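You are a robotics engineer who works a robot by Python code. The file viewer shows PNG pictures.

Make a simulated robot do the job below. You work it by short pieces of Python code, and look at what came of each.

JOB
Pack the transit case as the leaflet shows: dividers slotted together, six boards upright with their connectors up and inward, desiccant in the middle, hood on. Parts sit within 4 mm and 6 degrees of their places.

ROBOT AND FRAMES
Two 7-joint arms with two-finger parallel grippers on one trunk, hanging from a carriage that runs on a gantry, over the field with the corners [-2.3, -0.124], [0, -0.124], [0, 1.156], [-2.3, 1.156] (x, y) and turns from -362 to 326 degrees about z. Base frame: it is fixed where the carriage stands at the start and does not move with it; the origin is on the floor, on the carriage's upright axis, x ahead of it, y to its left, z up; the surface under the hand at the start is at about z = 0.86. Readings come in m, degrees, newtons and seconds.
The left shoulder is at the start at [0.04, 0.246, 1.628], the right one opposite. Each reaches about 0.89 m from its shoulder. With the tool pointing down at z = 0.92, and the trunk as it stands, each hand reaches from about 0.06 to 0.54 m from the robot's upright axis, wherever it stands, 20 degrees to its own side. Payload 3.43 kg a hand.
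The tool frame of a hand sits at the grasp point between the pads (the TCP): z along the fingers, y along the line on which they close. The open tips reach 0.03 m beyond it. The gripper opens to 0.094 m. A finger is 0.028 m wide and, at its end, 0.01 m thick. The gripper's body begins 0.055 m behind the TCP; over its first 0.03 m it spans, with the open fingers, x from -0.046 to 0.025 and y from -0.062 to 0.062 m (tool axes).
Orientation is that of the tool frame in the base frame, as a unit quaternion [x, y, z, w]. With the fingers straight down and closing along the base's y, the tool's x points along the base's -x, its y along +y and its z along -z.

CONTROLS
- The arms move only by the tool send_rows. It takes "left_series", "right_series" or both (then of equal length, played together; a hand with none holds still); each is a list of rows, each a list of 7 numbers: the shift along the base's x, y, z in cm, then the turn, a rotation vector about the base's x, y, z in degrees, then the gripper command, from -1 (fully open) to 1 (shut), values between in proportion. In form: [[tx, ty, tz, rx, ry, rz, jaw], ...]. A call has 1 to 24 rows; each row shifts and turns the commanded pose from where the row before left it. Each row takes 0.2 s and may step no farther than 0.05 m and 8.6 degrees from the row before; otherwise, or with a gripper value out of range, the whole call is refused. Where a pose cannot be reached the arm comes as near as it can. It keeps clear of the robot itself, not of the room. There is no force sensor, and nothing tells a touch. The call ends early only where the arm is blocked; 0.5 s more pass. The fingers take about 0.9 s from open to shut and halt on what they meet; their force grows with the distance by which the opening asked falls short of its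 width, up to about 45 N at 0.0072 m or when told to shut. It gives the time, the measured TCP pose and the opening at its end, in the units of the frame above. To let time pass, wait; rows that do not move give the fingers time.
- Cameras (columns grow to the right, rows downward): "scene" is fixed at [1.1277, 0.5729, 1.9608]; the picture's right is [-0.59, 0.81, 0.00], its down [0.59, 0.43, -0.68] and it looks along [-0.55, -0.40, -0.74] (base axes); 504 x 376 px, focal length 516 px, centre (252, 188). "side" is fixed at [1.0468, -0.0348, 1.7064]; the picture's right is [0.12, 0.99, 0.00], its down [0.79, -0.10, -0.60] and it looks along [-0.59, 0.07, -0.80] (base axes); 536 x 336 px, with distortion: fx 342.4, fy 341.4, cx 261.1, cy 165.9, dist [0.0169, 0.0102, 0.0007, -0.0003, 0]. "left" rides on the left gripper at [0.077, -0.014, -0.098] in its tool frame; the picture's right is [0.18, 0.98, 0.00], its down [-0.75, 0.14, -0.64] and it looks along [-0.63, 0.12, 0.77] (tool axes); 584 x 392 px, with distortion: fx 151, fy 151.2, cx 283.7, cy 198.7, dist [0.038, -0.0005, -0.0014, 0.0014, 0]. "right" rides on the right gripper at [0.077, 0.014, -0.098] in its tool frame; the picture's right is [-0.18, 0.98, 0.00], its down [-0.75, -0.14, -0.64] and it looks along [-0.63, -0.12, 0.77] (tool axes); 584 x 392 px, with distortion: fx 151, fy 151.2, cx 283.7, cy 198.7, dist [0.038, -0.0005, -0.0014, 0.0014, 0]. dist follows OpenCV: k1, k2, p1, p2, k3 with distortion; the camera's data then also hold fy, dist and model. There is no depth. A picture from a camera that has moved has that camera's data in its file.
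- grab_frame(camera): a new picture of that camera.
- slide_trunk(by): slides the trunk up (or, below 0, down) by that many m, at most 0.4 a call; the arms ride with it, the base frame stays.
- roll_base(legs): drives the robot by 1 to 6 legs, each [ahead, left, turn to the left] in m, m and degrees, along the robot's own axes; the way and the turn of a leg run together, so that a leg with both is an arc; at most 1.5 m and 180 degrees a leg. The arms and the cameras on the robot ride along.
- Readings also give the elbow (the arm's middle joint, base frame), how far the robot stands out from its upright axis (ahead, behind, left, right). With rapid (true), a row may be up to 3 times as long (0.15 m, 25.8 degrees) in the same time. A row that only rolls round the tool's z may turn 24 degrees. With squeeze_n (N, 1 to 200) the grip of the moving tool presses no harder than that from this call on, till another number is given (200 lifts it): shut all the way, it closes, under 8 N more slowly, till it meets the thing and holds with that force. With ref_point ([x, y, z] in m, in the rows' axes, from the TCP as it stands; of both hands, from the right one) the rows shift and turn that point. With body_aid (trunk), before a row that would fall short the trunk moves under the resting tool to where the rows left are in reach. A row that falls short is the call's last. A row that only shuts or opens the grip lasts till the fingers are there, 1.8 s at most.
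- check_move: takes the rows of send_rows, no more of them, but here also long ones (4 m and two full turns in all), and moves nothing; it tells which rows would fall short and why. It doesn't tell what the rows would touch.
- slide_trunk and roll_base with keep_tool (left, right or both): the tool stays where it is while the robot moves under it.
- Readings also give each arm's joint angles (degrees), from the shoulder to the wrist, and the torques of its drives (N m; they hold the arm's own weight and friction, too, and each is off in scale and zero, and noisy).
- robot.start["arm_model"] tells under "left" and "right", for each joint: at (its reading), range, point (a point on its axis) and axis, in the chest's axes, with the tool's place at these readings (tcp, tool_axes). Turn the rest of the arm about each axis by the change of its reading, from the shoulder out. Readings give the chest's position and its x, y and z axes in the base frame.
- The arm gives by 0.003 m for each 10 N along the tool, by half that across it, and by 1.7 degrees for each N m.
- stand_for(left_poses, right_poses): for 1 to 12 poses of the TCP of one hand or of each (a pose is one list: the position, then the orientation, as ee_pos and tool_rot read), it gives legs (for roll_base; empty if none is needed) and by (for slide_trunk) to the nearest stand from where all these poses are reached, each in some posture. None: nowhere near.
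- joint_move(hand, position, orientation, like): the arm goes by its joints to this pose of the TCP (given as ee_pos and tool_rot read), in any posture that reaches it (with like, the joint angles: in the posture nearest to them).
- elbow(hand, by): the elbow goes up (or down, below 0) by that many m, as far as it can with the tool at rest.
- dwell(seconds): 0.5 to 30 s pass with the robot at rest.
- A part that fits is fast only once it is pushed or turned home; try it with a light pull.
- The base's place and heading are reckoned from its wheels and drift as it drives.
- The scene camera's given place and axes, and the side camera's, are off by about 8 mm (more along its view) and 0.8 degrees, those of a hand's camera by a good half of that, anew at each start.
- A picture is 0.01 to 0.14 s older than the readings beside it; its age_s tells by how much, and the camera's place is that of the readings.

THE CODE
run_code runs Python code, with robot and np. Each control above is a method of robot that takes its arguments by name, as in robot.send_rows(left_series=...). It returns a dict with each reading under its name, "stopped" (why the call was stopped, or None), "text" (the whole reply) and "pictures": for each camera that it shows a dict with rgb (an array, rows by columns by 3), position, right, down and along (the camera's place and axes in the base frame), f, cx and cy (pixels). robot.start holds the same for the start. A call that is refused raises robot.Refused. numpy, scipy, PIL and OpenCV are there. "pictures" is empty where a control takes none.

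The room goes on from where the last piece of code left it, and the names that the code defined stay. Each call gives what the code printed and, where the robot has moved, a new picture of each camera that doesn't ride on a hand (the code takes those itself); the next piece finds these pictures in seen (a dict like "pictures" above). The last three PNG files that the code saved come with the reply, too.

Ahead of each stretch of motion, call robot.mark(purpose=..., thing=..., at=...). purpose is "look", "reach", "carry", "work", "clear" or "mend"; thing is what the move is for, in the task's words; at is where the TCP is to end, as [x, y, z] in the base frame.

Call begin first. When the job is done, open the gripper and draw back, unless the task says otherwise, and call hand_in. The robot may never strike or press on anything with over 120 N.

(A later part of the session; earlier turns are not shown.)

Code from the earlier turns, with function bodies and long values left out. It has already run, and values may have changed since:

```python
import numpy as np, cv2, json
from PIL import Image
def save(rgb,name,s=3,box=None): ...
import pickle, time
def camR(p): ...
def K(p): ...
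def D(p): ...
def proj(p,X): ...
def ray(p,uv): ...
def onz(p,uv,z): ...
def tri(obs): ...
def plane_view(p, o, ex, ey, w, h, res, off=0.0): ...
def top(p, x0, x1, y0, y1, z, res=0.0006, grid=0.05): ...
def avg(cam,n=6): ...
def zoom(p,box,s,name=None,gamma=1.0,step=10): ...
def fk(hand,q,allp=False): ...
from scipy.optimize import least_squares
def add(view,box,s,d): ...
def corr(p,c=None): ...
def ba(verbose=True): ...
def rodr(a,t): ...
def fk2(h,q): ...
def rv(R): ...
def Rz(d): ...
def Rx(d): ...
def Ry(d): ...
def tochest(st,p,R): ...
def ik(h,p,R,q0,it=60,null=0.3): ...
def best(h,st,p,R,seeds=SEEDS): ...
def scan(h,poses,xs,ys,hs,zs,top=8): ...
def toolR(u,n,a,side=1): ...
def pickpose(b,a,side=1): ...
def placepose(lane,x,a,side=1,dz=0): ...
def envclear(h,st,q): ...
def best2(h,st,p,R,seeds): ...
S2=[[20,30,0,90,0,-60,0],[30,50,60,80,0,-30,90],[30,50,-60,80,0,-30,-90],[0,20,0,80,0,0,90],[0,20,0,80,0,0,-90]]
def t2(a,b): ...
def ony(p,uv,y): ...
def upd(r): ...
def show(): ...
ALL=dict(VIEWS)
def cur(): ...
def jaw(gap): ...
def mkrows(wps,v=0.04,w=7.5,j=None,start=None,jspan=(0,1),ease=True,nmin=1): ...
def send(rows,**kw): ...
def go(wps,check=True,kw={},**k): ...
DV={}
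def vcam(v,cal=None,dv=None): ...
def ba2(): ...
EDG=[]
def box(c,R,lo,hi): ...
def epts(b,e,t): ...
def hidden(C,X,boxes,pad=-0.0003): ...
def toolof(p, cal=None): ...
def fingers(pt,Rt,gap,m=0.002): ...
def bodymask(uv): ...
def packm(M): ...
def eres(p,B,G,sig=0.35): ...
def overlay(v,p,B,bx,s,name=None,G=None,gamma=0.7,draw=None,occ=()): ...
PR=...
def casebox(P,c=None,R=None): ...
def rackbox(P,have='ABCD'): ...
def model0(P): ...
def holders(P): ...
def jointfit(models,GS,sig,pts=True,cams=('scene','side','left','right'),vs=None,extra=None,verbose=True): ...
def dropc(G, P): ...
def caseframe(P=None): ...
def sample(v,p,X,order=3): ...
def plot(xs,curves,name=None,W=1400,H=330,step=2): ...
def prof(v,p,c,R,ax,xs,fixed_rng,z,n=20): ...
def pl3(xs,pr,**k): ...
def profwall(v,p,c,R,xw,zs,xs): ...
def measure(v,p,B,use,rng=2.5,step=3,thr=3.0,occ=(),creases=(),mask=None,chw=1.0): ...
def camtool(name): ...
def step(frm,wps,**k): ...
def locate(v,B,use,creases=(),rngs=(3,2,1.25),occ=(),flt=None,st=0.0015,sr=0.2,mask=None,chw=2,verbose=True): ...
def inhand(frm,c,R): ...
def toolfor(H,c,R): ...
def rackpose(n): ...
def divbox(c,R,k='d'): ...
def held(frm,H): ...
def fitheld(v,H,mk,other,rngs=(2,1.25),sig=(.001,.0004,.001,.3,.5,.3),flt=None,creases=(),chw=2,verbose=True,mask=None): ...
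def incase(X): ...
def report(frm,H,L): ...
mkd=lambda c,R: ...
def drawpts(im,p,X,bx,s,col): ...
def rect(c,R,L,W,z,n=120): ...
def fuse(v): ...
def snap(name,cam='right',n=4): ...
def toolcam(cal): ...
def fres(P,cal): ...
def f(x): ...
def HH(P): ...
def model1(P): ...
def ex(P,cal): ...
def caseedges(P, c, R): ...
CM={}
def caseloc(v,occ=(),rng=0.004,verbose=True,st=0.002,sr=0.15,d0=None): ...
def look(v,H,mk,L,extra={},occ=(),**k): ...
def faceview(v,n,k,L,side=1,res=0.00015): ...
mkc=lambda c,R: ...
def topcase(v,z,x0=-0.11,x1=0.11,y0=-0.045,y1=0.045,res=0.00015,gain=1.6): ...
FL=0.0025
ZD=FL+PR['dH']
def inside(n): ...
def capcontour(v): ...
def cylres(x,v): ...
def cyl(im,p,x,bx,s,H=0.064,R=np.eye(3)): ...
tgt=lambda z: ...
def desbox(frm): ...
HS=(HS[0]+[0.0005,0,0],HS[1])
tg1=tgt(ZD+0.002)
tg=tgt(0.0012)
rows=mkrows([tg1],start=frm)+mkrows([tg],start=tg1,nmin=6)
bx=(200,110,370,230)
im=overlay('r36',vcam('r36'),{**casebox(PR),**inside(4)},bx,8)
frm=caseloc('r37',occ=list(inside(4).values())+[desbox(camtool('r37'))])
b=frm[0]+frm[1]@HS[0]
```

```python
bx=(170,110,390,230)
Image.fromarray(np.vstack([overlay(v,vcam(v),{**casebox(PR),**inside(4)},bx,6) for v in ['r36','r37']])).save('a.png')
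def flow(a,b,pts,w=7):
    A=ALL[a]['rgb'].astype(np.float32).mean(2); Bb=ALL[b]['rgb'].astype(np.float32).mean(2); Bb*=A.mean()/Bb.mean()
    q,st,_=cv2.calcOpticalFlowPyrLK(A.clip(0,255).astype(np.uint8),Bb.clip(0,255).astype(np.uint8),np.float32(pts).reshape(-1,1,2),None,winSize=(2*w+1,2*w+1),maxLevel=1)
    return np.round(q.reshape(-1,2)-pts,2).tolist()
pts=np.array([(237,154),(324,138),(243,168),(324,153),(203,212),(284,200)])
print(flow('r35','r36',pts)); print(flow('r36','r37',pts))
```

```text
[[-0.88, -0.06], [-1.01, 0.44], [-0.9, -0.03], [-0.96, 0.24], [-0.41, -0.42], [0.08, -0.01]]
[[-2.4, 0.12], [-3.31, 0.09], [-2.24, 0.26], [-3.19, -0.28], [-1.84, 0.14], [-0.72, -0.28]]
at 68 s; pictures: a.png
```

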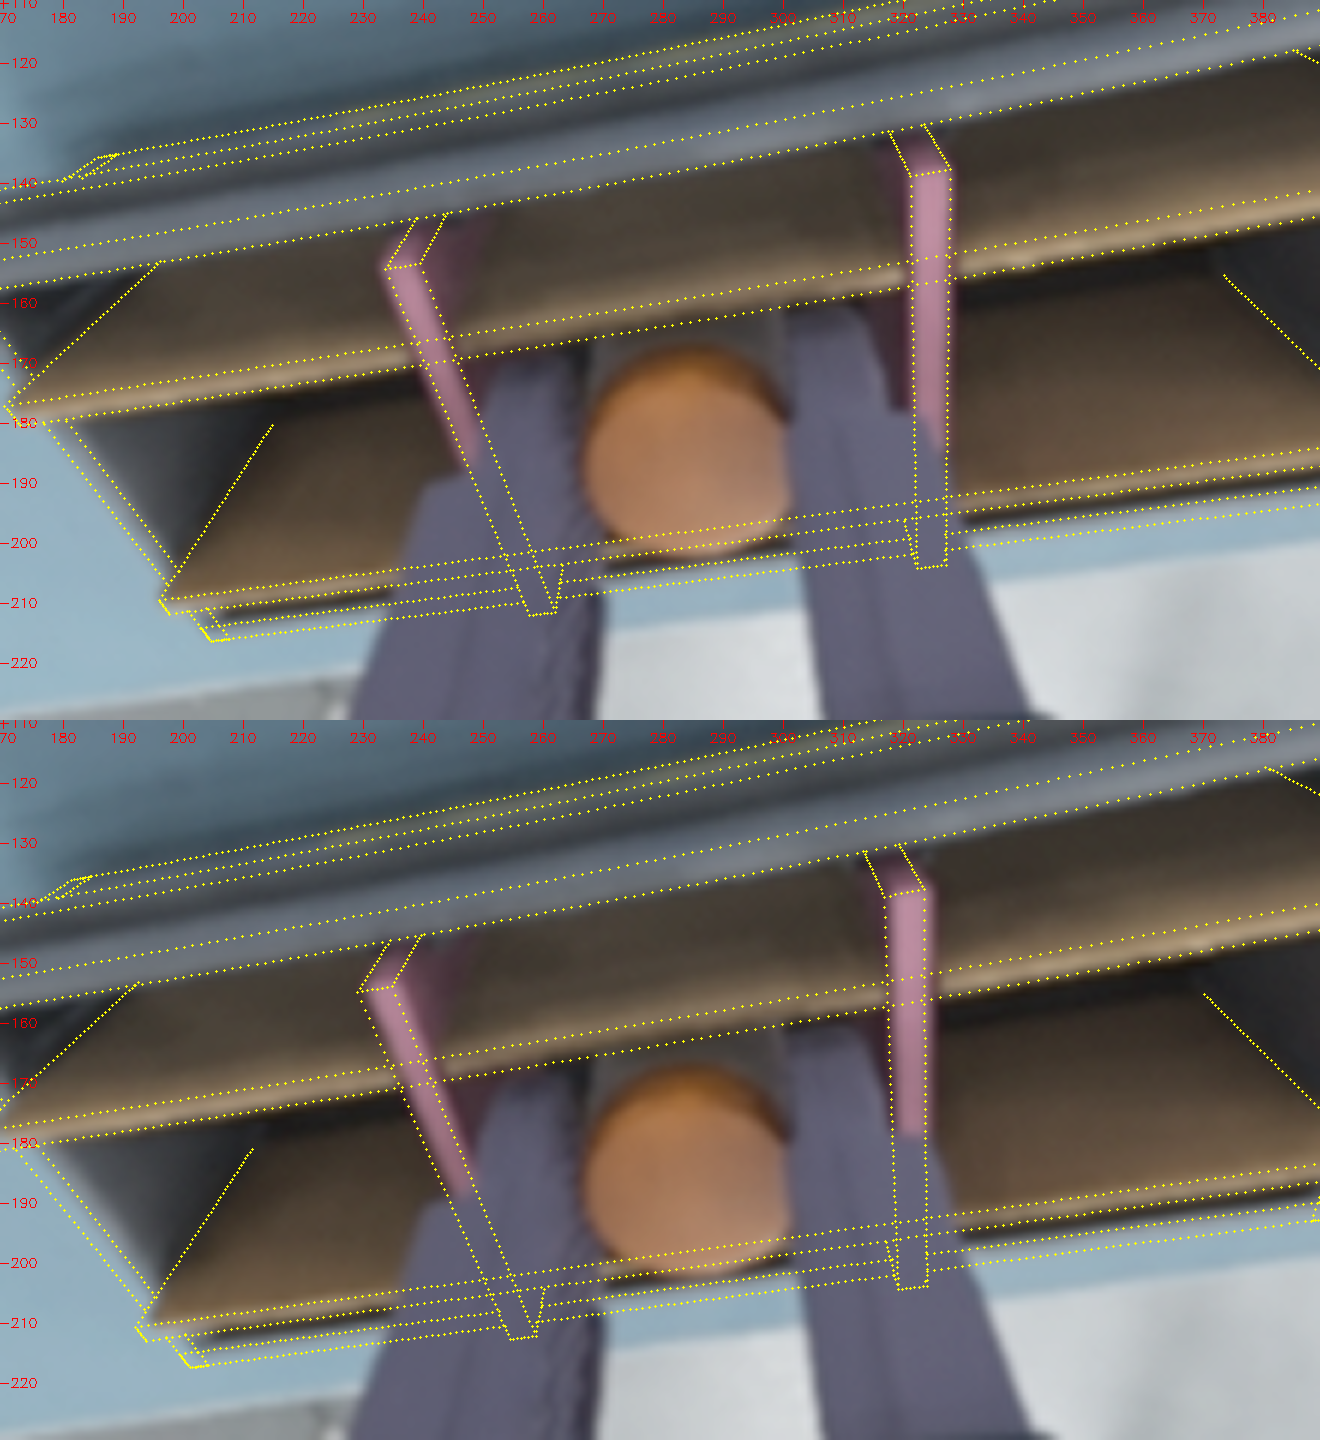

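```python
send([[0,0,-0.22,0,0,0,1.0]]); show()
robot.mark(purpose='clear',thing='desiccant',at=[0.475,0.067,0.99])
send([[0,0,0,0,0,0,jaw(0.037)]]); show()
snap('r38'); snap('s38','scene'); snap('d38','side')
zoom(ALL['r38'],(170,110,390,230),6,'a.png',0.7)
```

```text
{'t': 68.8, 'stopped': None, 'right_ee_pos': [0.4761, 0.0669, 0.9457], 'right_tool_rot': [-0.702, 0.713, -0.003, 0.0], 'right_finger_gap': 0.0309, 'right_joint angles': [-12.6, -8.5, 33.5, 102.7, 4.2, -87.4, -92.7], 'right_joint torques': [4.6, 4.02, 0.19, 7.7, 0.04, 0.22, 0.1], 'robot x, y, heading': [0.0001, 0.252, 35.0], 'chest position': [-0.001, 0.2483, 1.5189]}
{'t': 70.0, 'stopped': None, 'right_ee_pos': [0.4749, 0.0667, 0.9444], 'right_tool_rot': [-0.698, 0.716, -0.002, 0.0], 'right_finger_gap': 0.0395, 'right_joint angles': [-12.7, -8.4, 33.2, 102.6, 4.5, -87.2, -92.3], 'right_joint torques': [4.44, 4.37, 0.01, 8.79, 0.13, -0.03, 0.06], 'robot x, y, heading': [0.0001, 0.252, 35.0], 'chest position': [-0.001, 0.2483, 1.5188]}
at 70 s; pictures: scene, side, a.png
```

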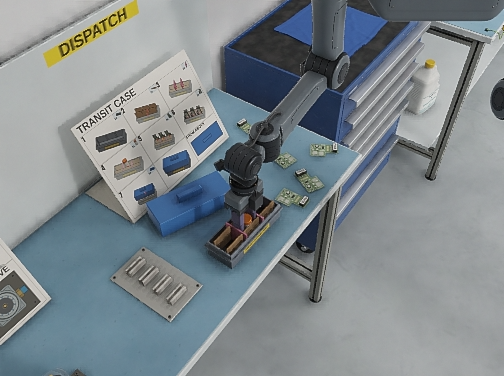

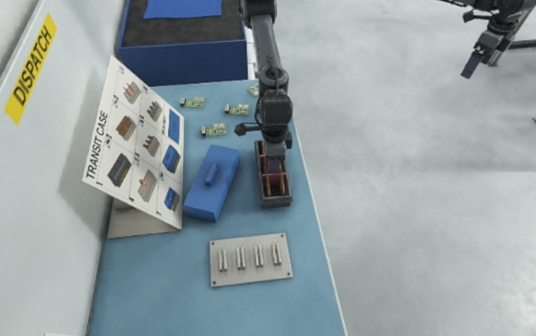

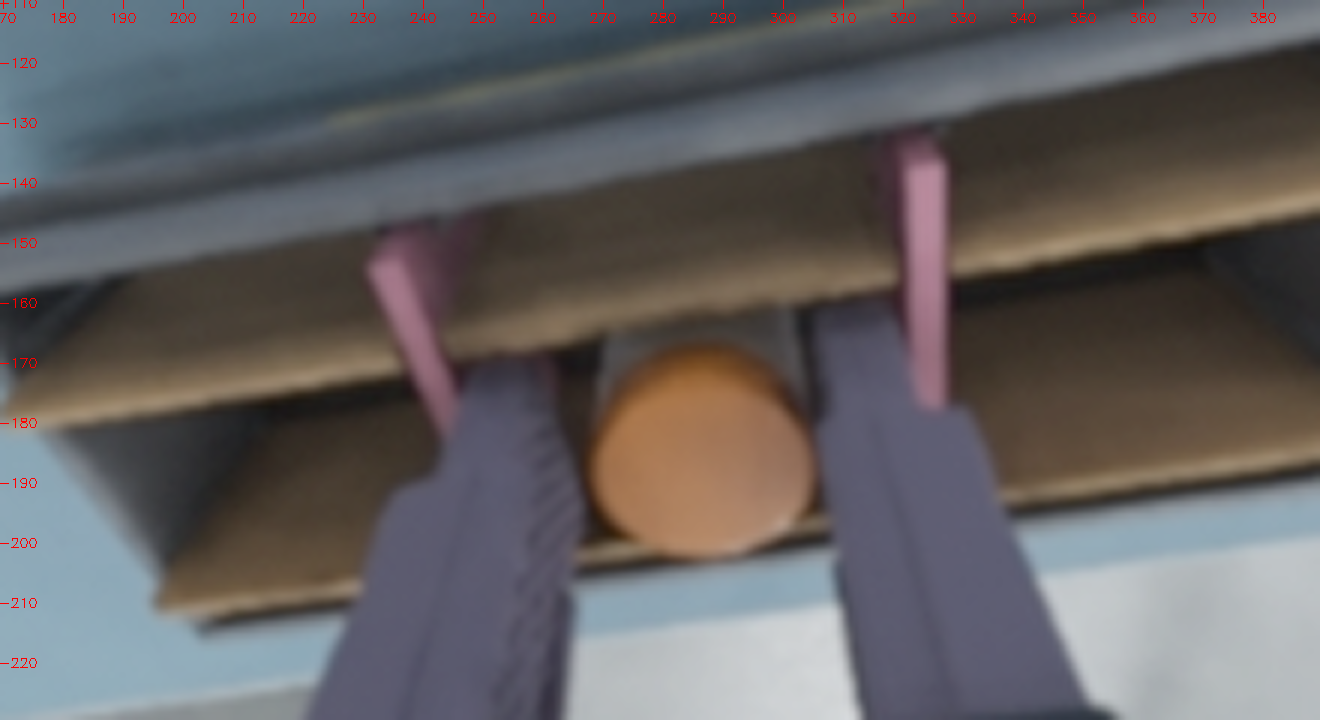

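```python
PR.update(bW=0.026,bL=0.084,bL1=0.048,bT=0.0016,bw1=0.0095,cw0=-0.0235,cw1=0.0065,cu0=0.069,cu1=0.081,cn=0.013,bz=0.0)
# board frame: x = across (w), y = towards the connector (u), z = face normal (n); origin mid foot edge, back face
def boardboxes(P,c,R,tag='b'):
    return {tag+'w':box(c,R,(-P['bW'],0,0),(P['bW'],P['bL1'],P['bT'])),tag+'t':box(c,R,(-P['bW'],P['bL1']-0.001,0),(P['bw1'],P['bL'],P['bT'])),tag+'c':box(c,R,(P['cw0'],P['cu0'],P['bT']-0.0005),(P['cw1'],P['cu1'],P['cn']))}
def bpose(P,i): return np.array([P['b%dx'%i],P['b%dy'%i],PR['zt']+P['bz']]),rodr((0,0,1),P['b%da'%i])
for i,(x,y,a) in {1:(0.121,-0.124,171),2:(0.181,0.028,172),3:(0.262,-0.058,180),4:(0.2285,0.141,154.5),5:(0.304,0.063,2.5),6:(0.098,0.044,34)}.items(): PR.update({'b%dx'%i:x,'b%dy'%i:y,'b%da'%i:np.radians(a)})
def allboards(P,ids=range(1,7)):
    B={}
    for i in ids: B.update(boardboxes(P,*bpose(P,i),'b%d'%i))
    return B
B=allboards(PR)
overlay('s25',vcam('s25'),B,(220,110,345,215),11,'a.png',gamma=0.9)
overlay('d34',vcam('d34'),B,(170,70,300,150),11,'b.png',gamma=0.9)
Image.fromarray(np.vstack([overlay('r27',vcam('r27'),B,(350,60,530,180),7,gamma=0.8),overlay('r32',vcam('r32'),B,(404,0,584,110),7,gamma=0.8)])).save('c.png')
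```

```text
at 70 s; pictures: a.png, b.png, c.png
```

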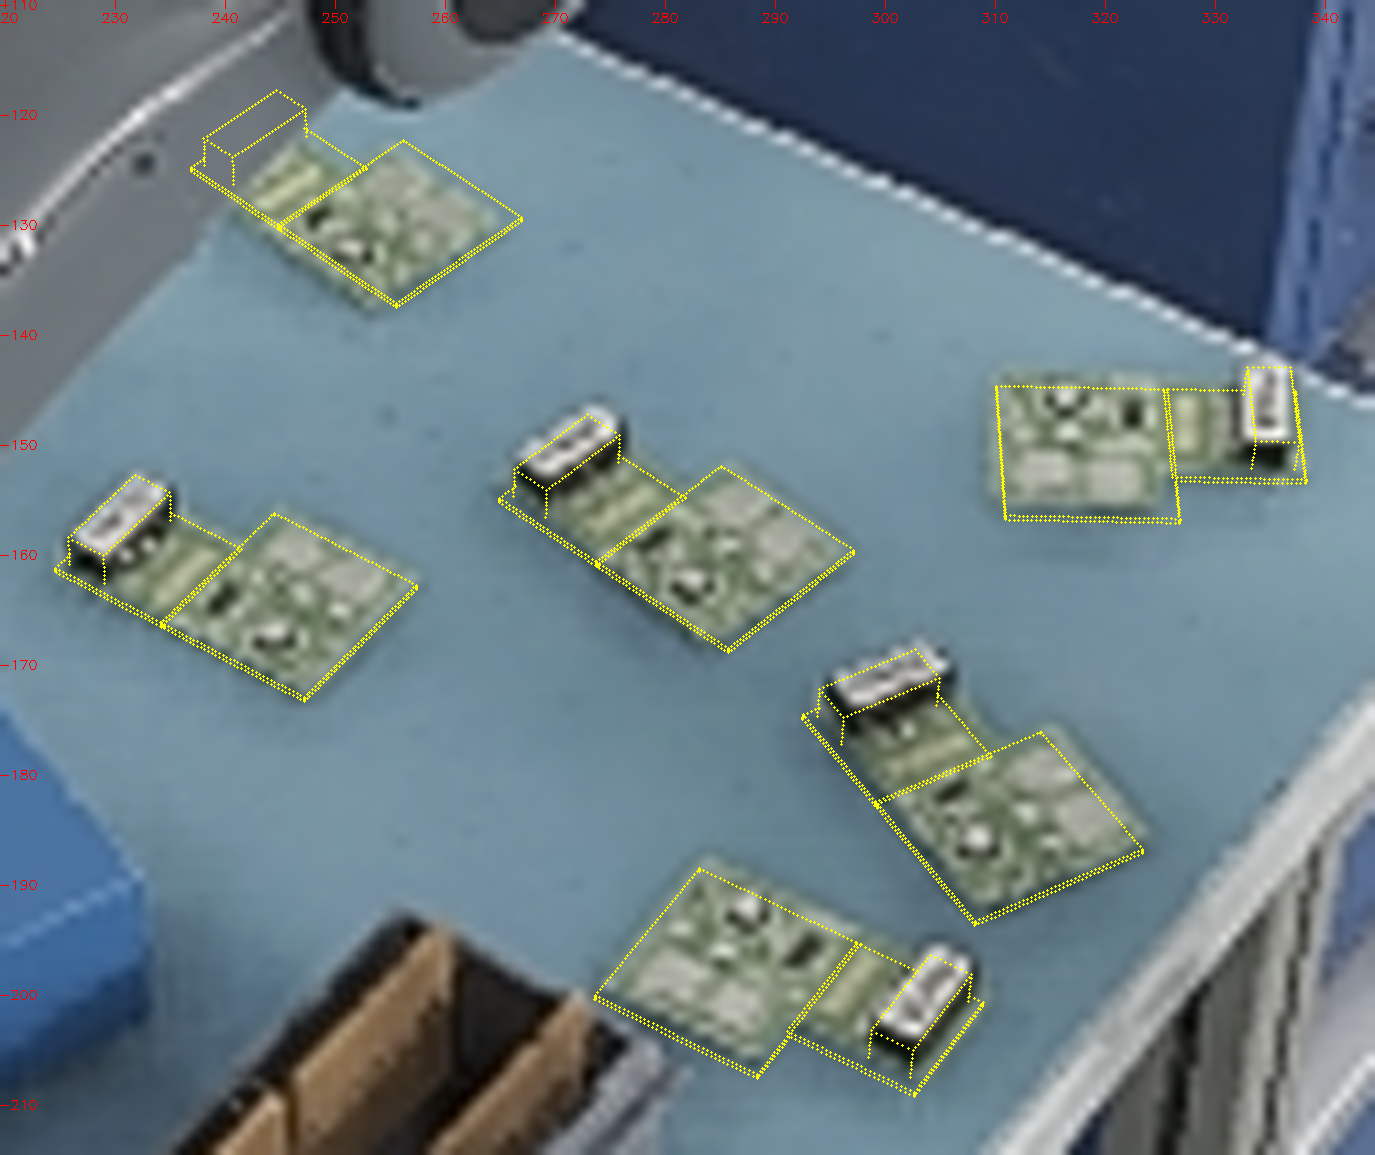

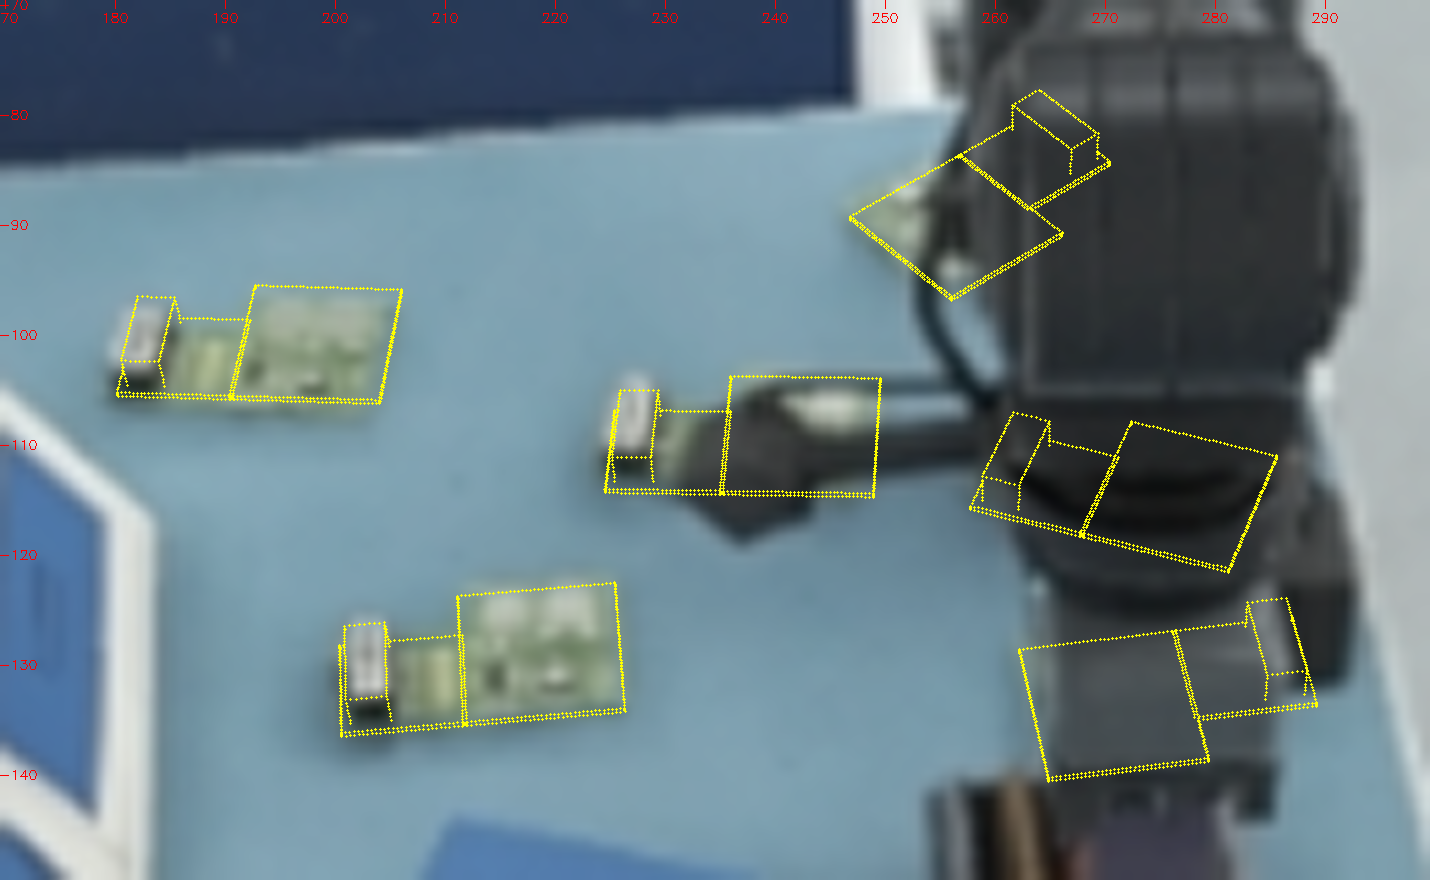

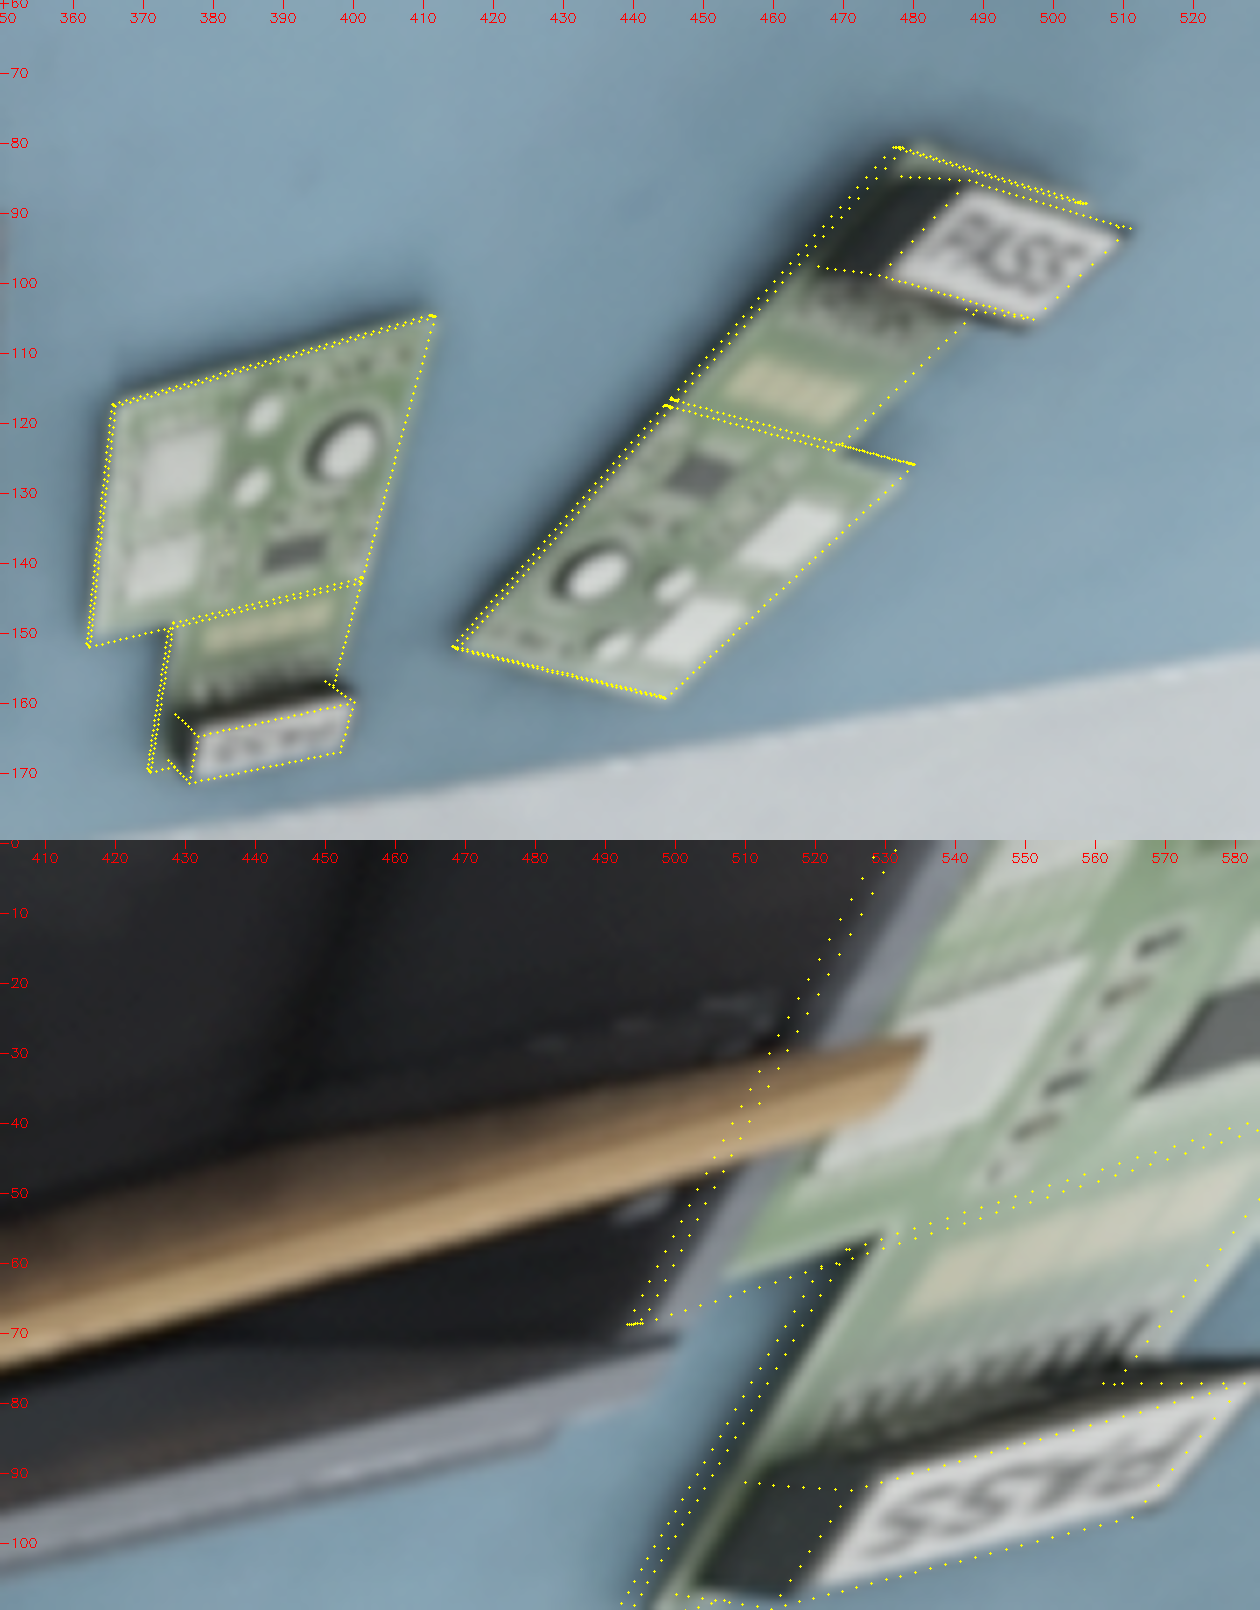

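```python
PR.update(bz=0.0035,bT=0.0001,cn=0.0115)
for i,(x,y,a) in {1:(0.126,-0.127,170),2:(0.183,0.027,171),3:(0.263,-0.058,180),4:(0.2295,0.140,154.5),5:(0.305,0.063,2.3),6:(0.098,0.043,35)}.items(): PR.update({'b%dx'%i:x,'b%dy'%i:y,'b%da'%i:np.radians(a)})
def bflt(G,P=None):
    out={}
    for k,a in G.items():
        ax,a0,s0,a1,s1=EDG[k[1]]; t=k[0][-1]
        if t=='c':
            if ax!=2 and s1<0: continue
        else:
            if ax==2: continue
            if t=='t' and ax==0 and s0<0: continue
            if t=='w' and ax==0 and s0>0: a=a[a[:,0]>0.45]
        if len(a): out[k]=a
    return out
BV={'r20':[4,5],'r27':[4,5],'r34':[4,5],'r31':[4,5],'r32':[5],'r33':[5],'r24':[5],'r22':[4,5],'r29':[4,5],'s1':[1,2,3,4,5],'s25':[2,3,4,5,6],'d1':[1,2,3,4,5,6]}
shape=dict(bW=.002,bL=.002,bL1=.002,bw1=.002,cw0=.002,cw1=.002,cu0=.002,cu1=.002,cn=.003,bz=.003)
for i in range(1,7): shape.update({'b%dx'%i:.005,'b%dy'%i:.005,'b%da'%i:.05})
def bfit(BV,sig,rngs,freeviews=True,verbose=True):
    for rng in rngs:
        B=allboards(PR); occ=list(casebox(PR).values())+list(inside(4).values()); GG={}
        for v,ids in BV.items():
            GG[v]=bflt(packm(measure(v,vcam(v),B,[k for k in B if int(k[1]) in ids],rng if v[0]=='r' else min(rng,1.5),step=2,occ=[(b[0],b[1],b[2]+0.001) for b in occ],chw=4,thr=2.5)))
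        keys=list(sig); hv=[v for v in BV if v[0]=='r'] if freeviews else []; P0=dict(PR)
        def res(x):
            P={**PR,**dict(zip(keys,x))}; B=allboards(P); out=[np.array([(P[k]-P0[k])/sig[k] for k in keys])]
            for v in BV:
                d=x[len(keys)+6*hv.index(v):][:6] if v in hv else None; p=vcam(v,None,d); out.append(eres(p,B,GG[v],0.4))
                if v in hv:
                    out+= [d[:3]/0.0008,d[3:]/np.radians(0.1)]
                    if v in CM:
                        m,n,X,ID,w=CM[v]; e=((proj(p,X)-m)*n).sum(1)/0.4; out.append(w*np.sign(e)*np.sqrt(2*np.log1p(e*e/2)))
            return np.concatenate(out)
        r=least_squares(res,np.concatenate([[PR[k] for k in keys]]+[DV.get(v,np.zeros(6)) for v in hv]),x_scale=0.001,max_nfev=8)
        PR.update(dict(zip(keys,r.x)))
        for j,v in enumerate(hv): DV[v]=r.x[len(keys)+6*j:][:6]
    sd=np.sqrt(np.diag(np.linalg.inv(r.jac.T@r.jac)))
    if verbose:
        print(', '.join('%s %.4f(%.1f)'%(k,np.degrees(PR[k]) if k[-1]=='a' else PR[k],1000*s) for k,s in zip(keys,sd)))
        for v in hv: print(v,np.round(DV[v][:3]*1000,1),np.round(np.degrees(DV[v][3:]),2))
    return GG
t0=time.time(); GG=bfit(BV,shape,(3,1.5)); print(time.time()-t0)
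B=allboards(PR)
Image.fromarray(np.vstack([overlay('r27',vcam('r27'),B,(350,60,530,180),7,None,GG['r27'],gamma=0.8),overlay('r32',vcam('r32'),B,(404,0,584,120),7,None,GG['r32'],gamma=0.8)])).save('c.png')
overlay('d1',vcam('d1'),B,(170,70,300,150),11,'b.png',GG['d1'],gamma=0.9)
```

```text
bW 0.0262(0.1), bL 0.0843(0.1), bL1 0.0467(0.1), bw1 0.0097(0.1), cw0 -0.0233(0.2), cw1 0.0069(0.1), cu0 0.0694(0.1), cu1 0.0808(0.1), cn 0.0105(0.1), bz 0.0028(0.2), b1x 0.1269(0.7), b1y -0.1276(0.5), b1a 169.5317(15.7), b2x 0.1831(0.5), b2y 0.0261(0.3), b2a 167.5012(11.9), b3x 0.2606(0.5), b3y -0.0576(0.3), b3a 180.4168(11.4), b4x 0.2304(0.3), b4y 0.1404(0.1), b4a 153.4134(2.1), b5x 0.3046(0.2), b5y 0.0621(0.1), b5a 2.6643(1.9), b6x 0.0958(0.7), b6y 0.0393(0.6), b6a 31.5284(17.5)
r20 [-0.1  0.3 -0.6] [0.01 0.06 0.16]
r27 [-1.2  0.3 -1. ] [ 0.01 -0.    0.07]
r34 [-0.6  0.6 -0.6] [ 0.05 -0.08  0.  ]
r31 [-0.7  0.5 -1.2] [ 0.04 -0.01  0.09]
r32 [-1.1  0.8 -1. ] [-0.04 -0.03  0.  ]
r33 [-0.4  1.  -2.3] [0.04 0.15 0.16]
r24 [ 1.1  0.7 -1.7] [0.04 0.11 0.12]
r22 [-0.8  0.9 -0.5] [-0.   -0.04  0.06]
r29 [-0.2 -0.4 -1. ] [ 0.01 -0.05  0.04]
24.876269340515137
at 70 s; pictures: c.png, b.png
```

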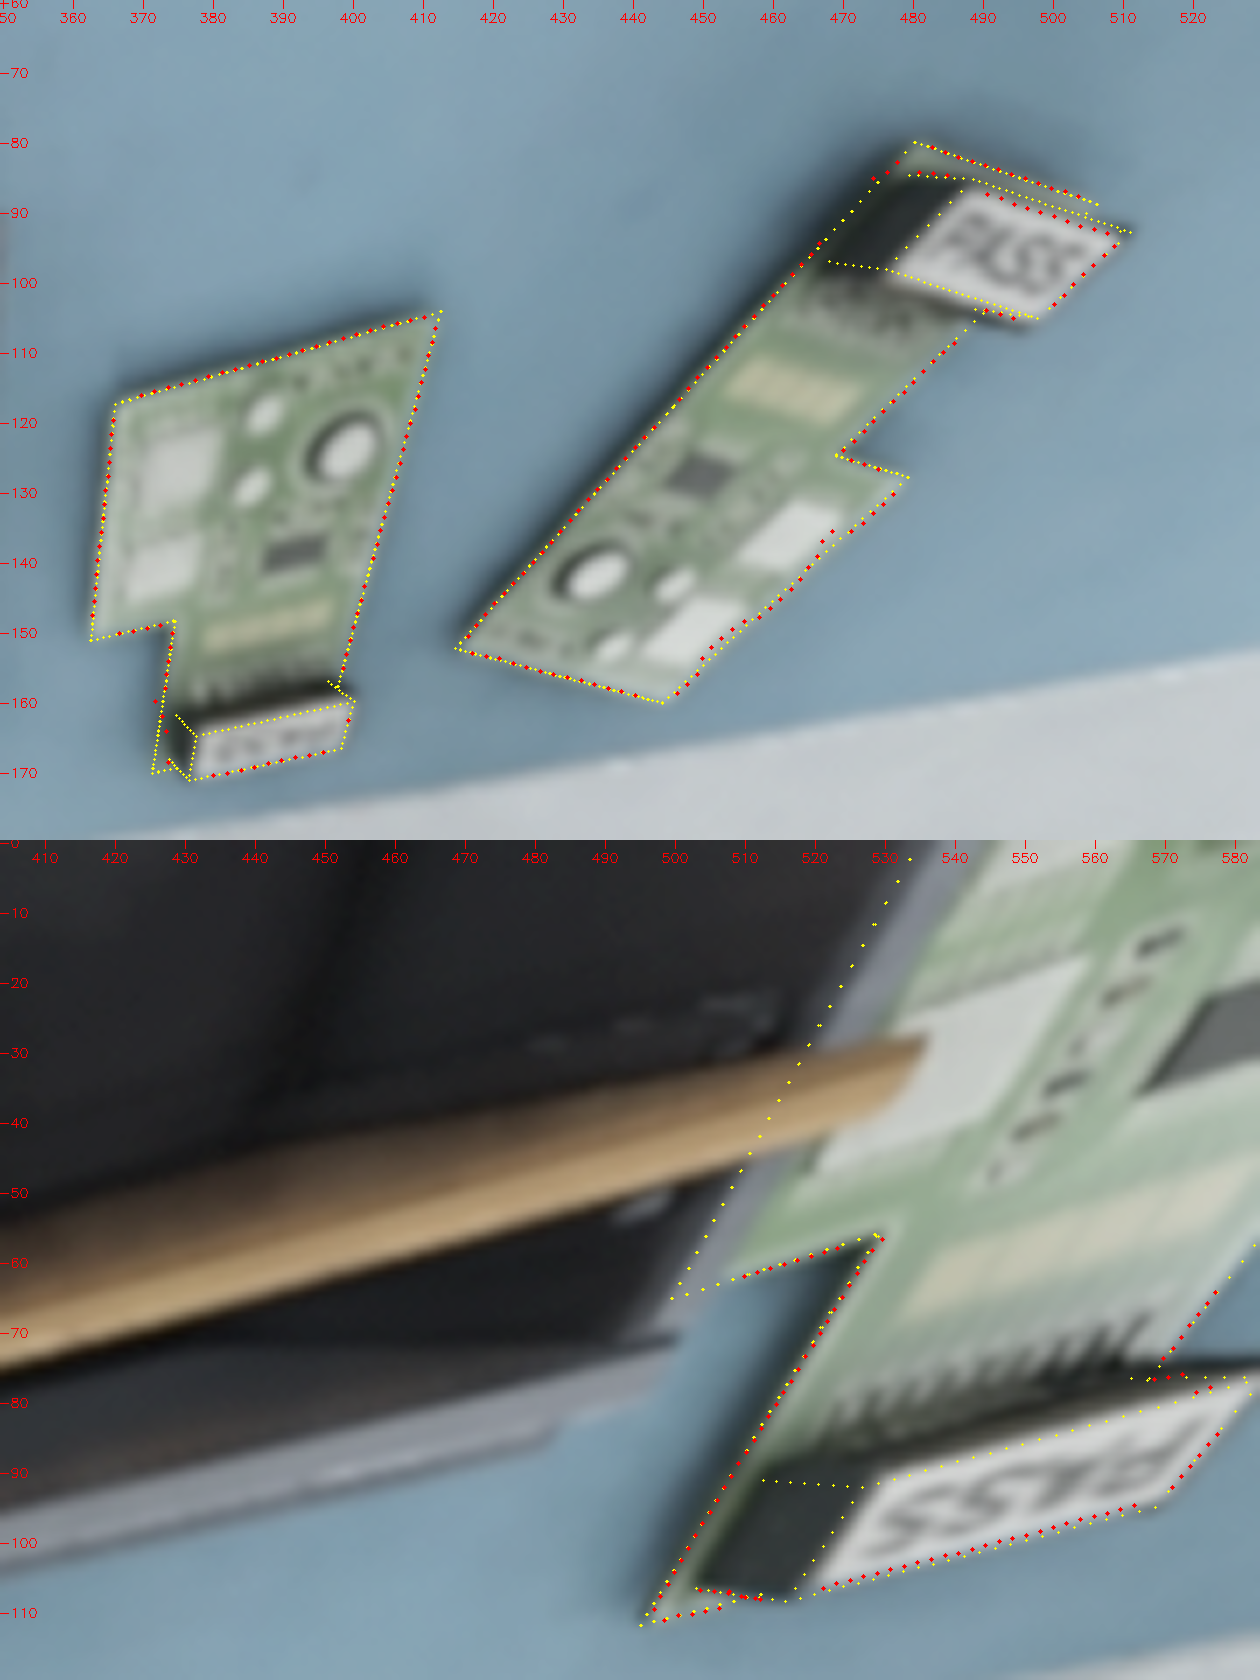

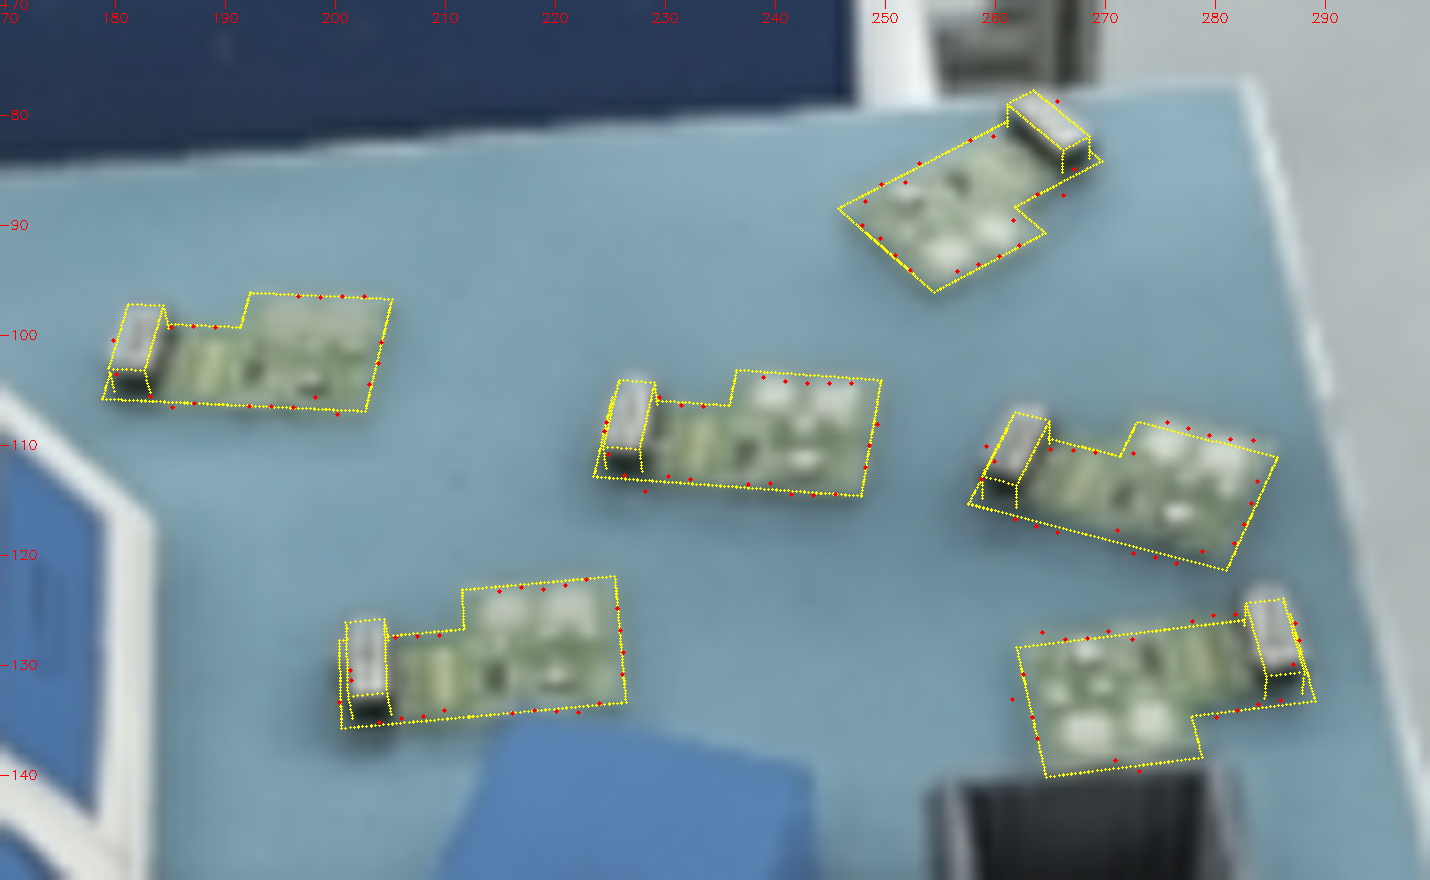

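```python
WC=-0.0082
def hold(a,side,uA,nA):
    # tool pose in the board frame (x=w, y=u, z=n; n=0 on the component face); A is the fingertip corner nearest the board
    Rt=toolR((0,1,0),(0,0,1),a,side); ar=np.radians(a)
    T=np.array([WC,uA-0.014*np.cos(ar),nA+0.014*np.sin(ar)])
    return T-0.03*Rt[:,2],Rt
def apply(c,R,h): return np.asarray(c)+R@h[0],R@h[1]
def cellpose(lane,x,dz=0.0,yf=0.0272):
    c,R=caseframe(); n=np.array([0,-lane,0.]); u=np.array([0,0,1.]); return c+R@[x,lane*yf,FL+dz],R@np.c_[np.cross(u,n),u,n]
BASE=(-0.001,0.2483,34.96)
def bestq(st,p,R,seeds):
    pc,Rc=tochest(st,p,R); out=[]
    for s in seeds:
        q,e,m=ik('right',pc,Rc,s,40)
        out.append((min(m,1000*envclear('right',st,q)) if e<1e-3 else -e*1000,q))
    return max(out,key=lambda o:o[0])
S3=S2+[[0,0,40,100,0,-60,150],[0,0,40,100,0,-60,-150],[20,0,90,100,60,-30,0]]
t0=time.time()
for a in [12,25,40]:
    for side in [1,-1]:
        for z in [1.3,1.4,1.5,1.6]:
            o=[bestq(BASE+(z,),*apply(*cellpose(-1,x,dz),hold(a,side,0.088,0.0)),S3) for x in(-0.068,0,0.068) for dz in(0,0.062)]
            print(a,side,z,[round(k[0]) for k in o],np.round(o[2][1]))
print(time.time()-t0)
```

```text
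12 1 1.3 [-129, -119, -133, -140, -77, -76] [ 26. -23.  41.  95.  84.  31.  -4.]
12 1 1.4 [-112, -136, -107, -122, -11, -74] [ 35. -23.  65.  76.  81.  38.  12.]
12 1 1.5 [-76, -97, 5, -77, 16, 5] [ 46. -18. 100.  45.  66.  62.  23.]
12 1 1.6 [13, 3, -13, 13, -50, 20] [ 29.   4. -53.   5.  -0. -97. 154.]
12 -1 1.3 [-191, -197, -91, -140, -50, -90] [ 92. -23. 147. 104. -23.  54. 127.]
12 -1 1.4 [-115, -147, -37, -74, 2, -36] [ 75. -23. 147.  86. -24.  58. 131.]
12 -1 1.5 [-31, -88, 6, -26, 11, 4] [  44.  -13.   97.   35.   78.   62. -145.]
12 -1 1.6 [13, 6, -13, 17, -46, 16] [ 29.   4. -53.   5.  -0. -97. -26.]
25 1 1.3 [-58, -60, -104, -118, -76, -93] [ 100.   18. -147.  103.  -84.   20.  -77.]
25 1 1.4 [-49, -55, -76, -94, -56, -67] [  82.   16. -147.   84.  -84.   15.  -80.]
25 1 1.5 [-33, -43, -44, -64, 7, -17] [ 36. -23.  73.  62.  74.  28.  18.]
25 1 1.6 [5, -27, 19, 2, -2, 16] [ 22.   8. -52.  21.  54. -96. 104.]
25 -1 1.3 [-218, -227, -152, -163, -69, -94] [ 27. -23.  37. 105.  84.  20. 166.]
25 -1 1.4 [-125, -205, -49, -72, -13, -29] [ 85. -23. 147.  97. -10.  44. 137.]
25 -1 1.5 [-62, -106, -3, -27, 6, 1] [  31.  -23.   60.   57.   83.   19. -156.]
25 -1 1.6 [4, -27, 18, 3, -2, 14] [ 21.   9. -53.  23.  53. -97. -74.]
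40 1 1.3 [-3, -16, -36, -64, -55, -93] [ 107.   32. -147.  113.  -84.   11.  -76.]
40 1 1.4 [1, 0, 0, -17, -3, -30] [  89.   30. -145.   98.  -84.    3.  -78.]
40 1 1.5 [1, 1, 0, 0, 1, -4] [  69.   28. -135.   76.  -84.   -5.  -86.]
40 1 1.6 [8, 1, 13, 2, 24, 7] [   9.   24.  -45.   59.   47. -102.  110.]
40 -1 1.3 [-3, -16, -36, -64, -55, -93] [ 107.   32. -147.  113.  -84.   11.  104.]
40 -1 1.4 [1, 0, 0, -17, -3, -30] [  89.   30. -145.   98.  -84.    3.  102.]
40 -1 1.5 [0, 0, -2, -1, 4, 0] [  69.   28. -134.   76.  -84.   -5.   94.]
40 -1 1.6 [9, 0, 13, 3, 27, 8] [   5.   24.  -24.   64.  -26. -102.  -12.]
29.287044286727905
at 70 s; pictures: none, as the robot has not moved
```

```python
import inspect, time
ps=snap('s50','scene'); pd=snap('d50','side')
zoom(ps,(0,0,504,376),2.5,'a.png'); zoom(pd,(0,0,536,336),2.5,'b.png')
```

```text
at 70 s; pictures: a.png, b.png
```

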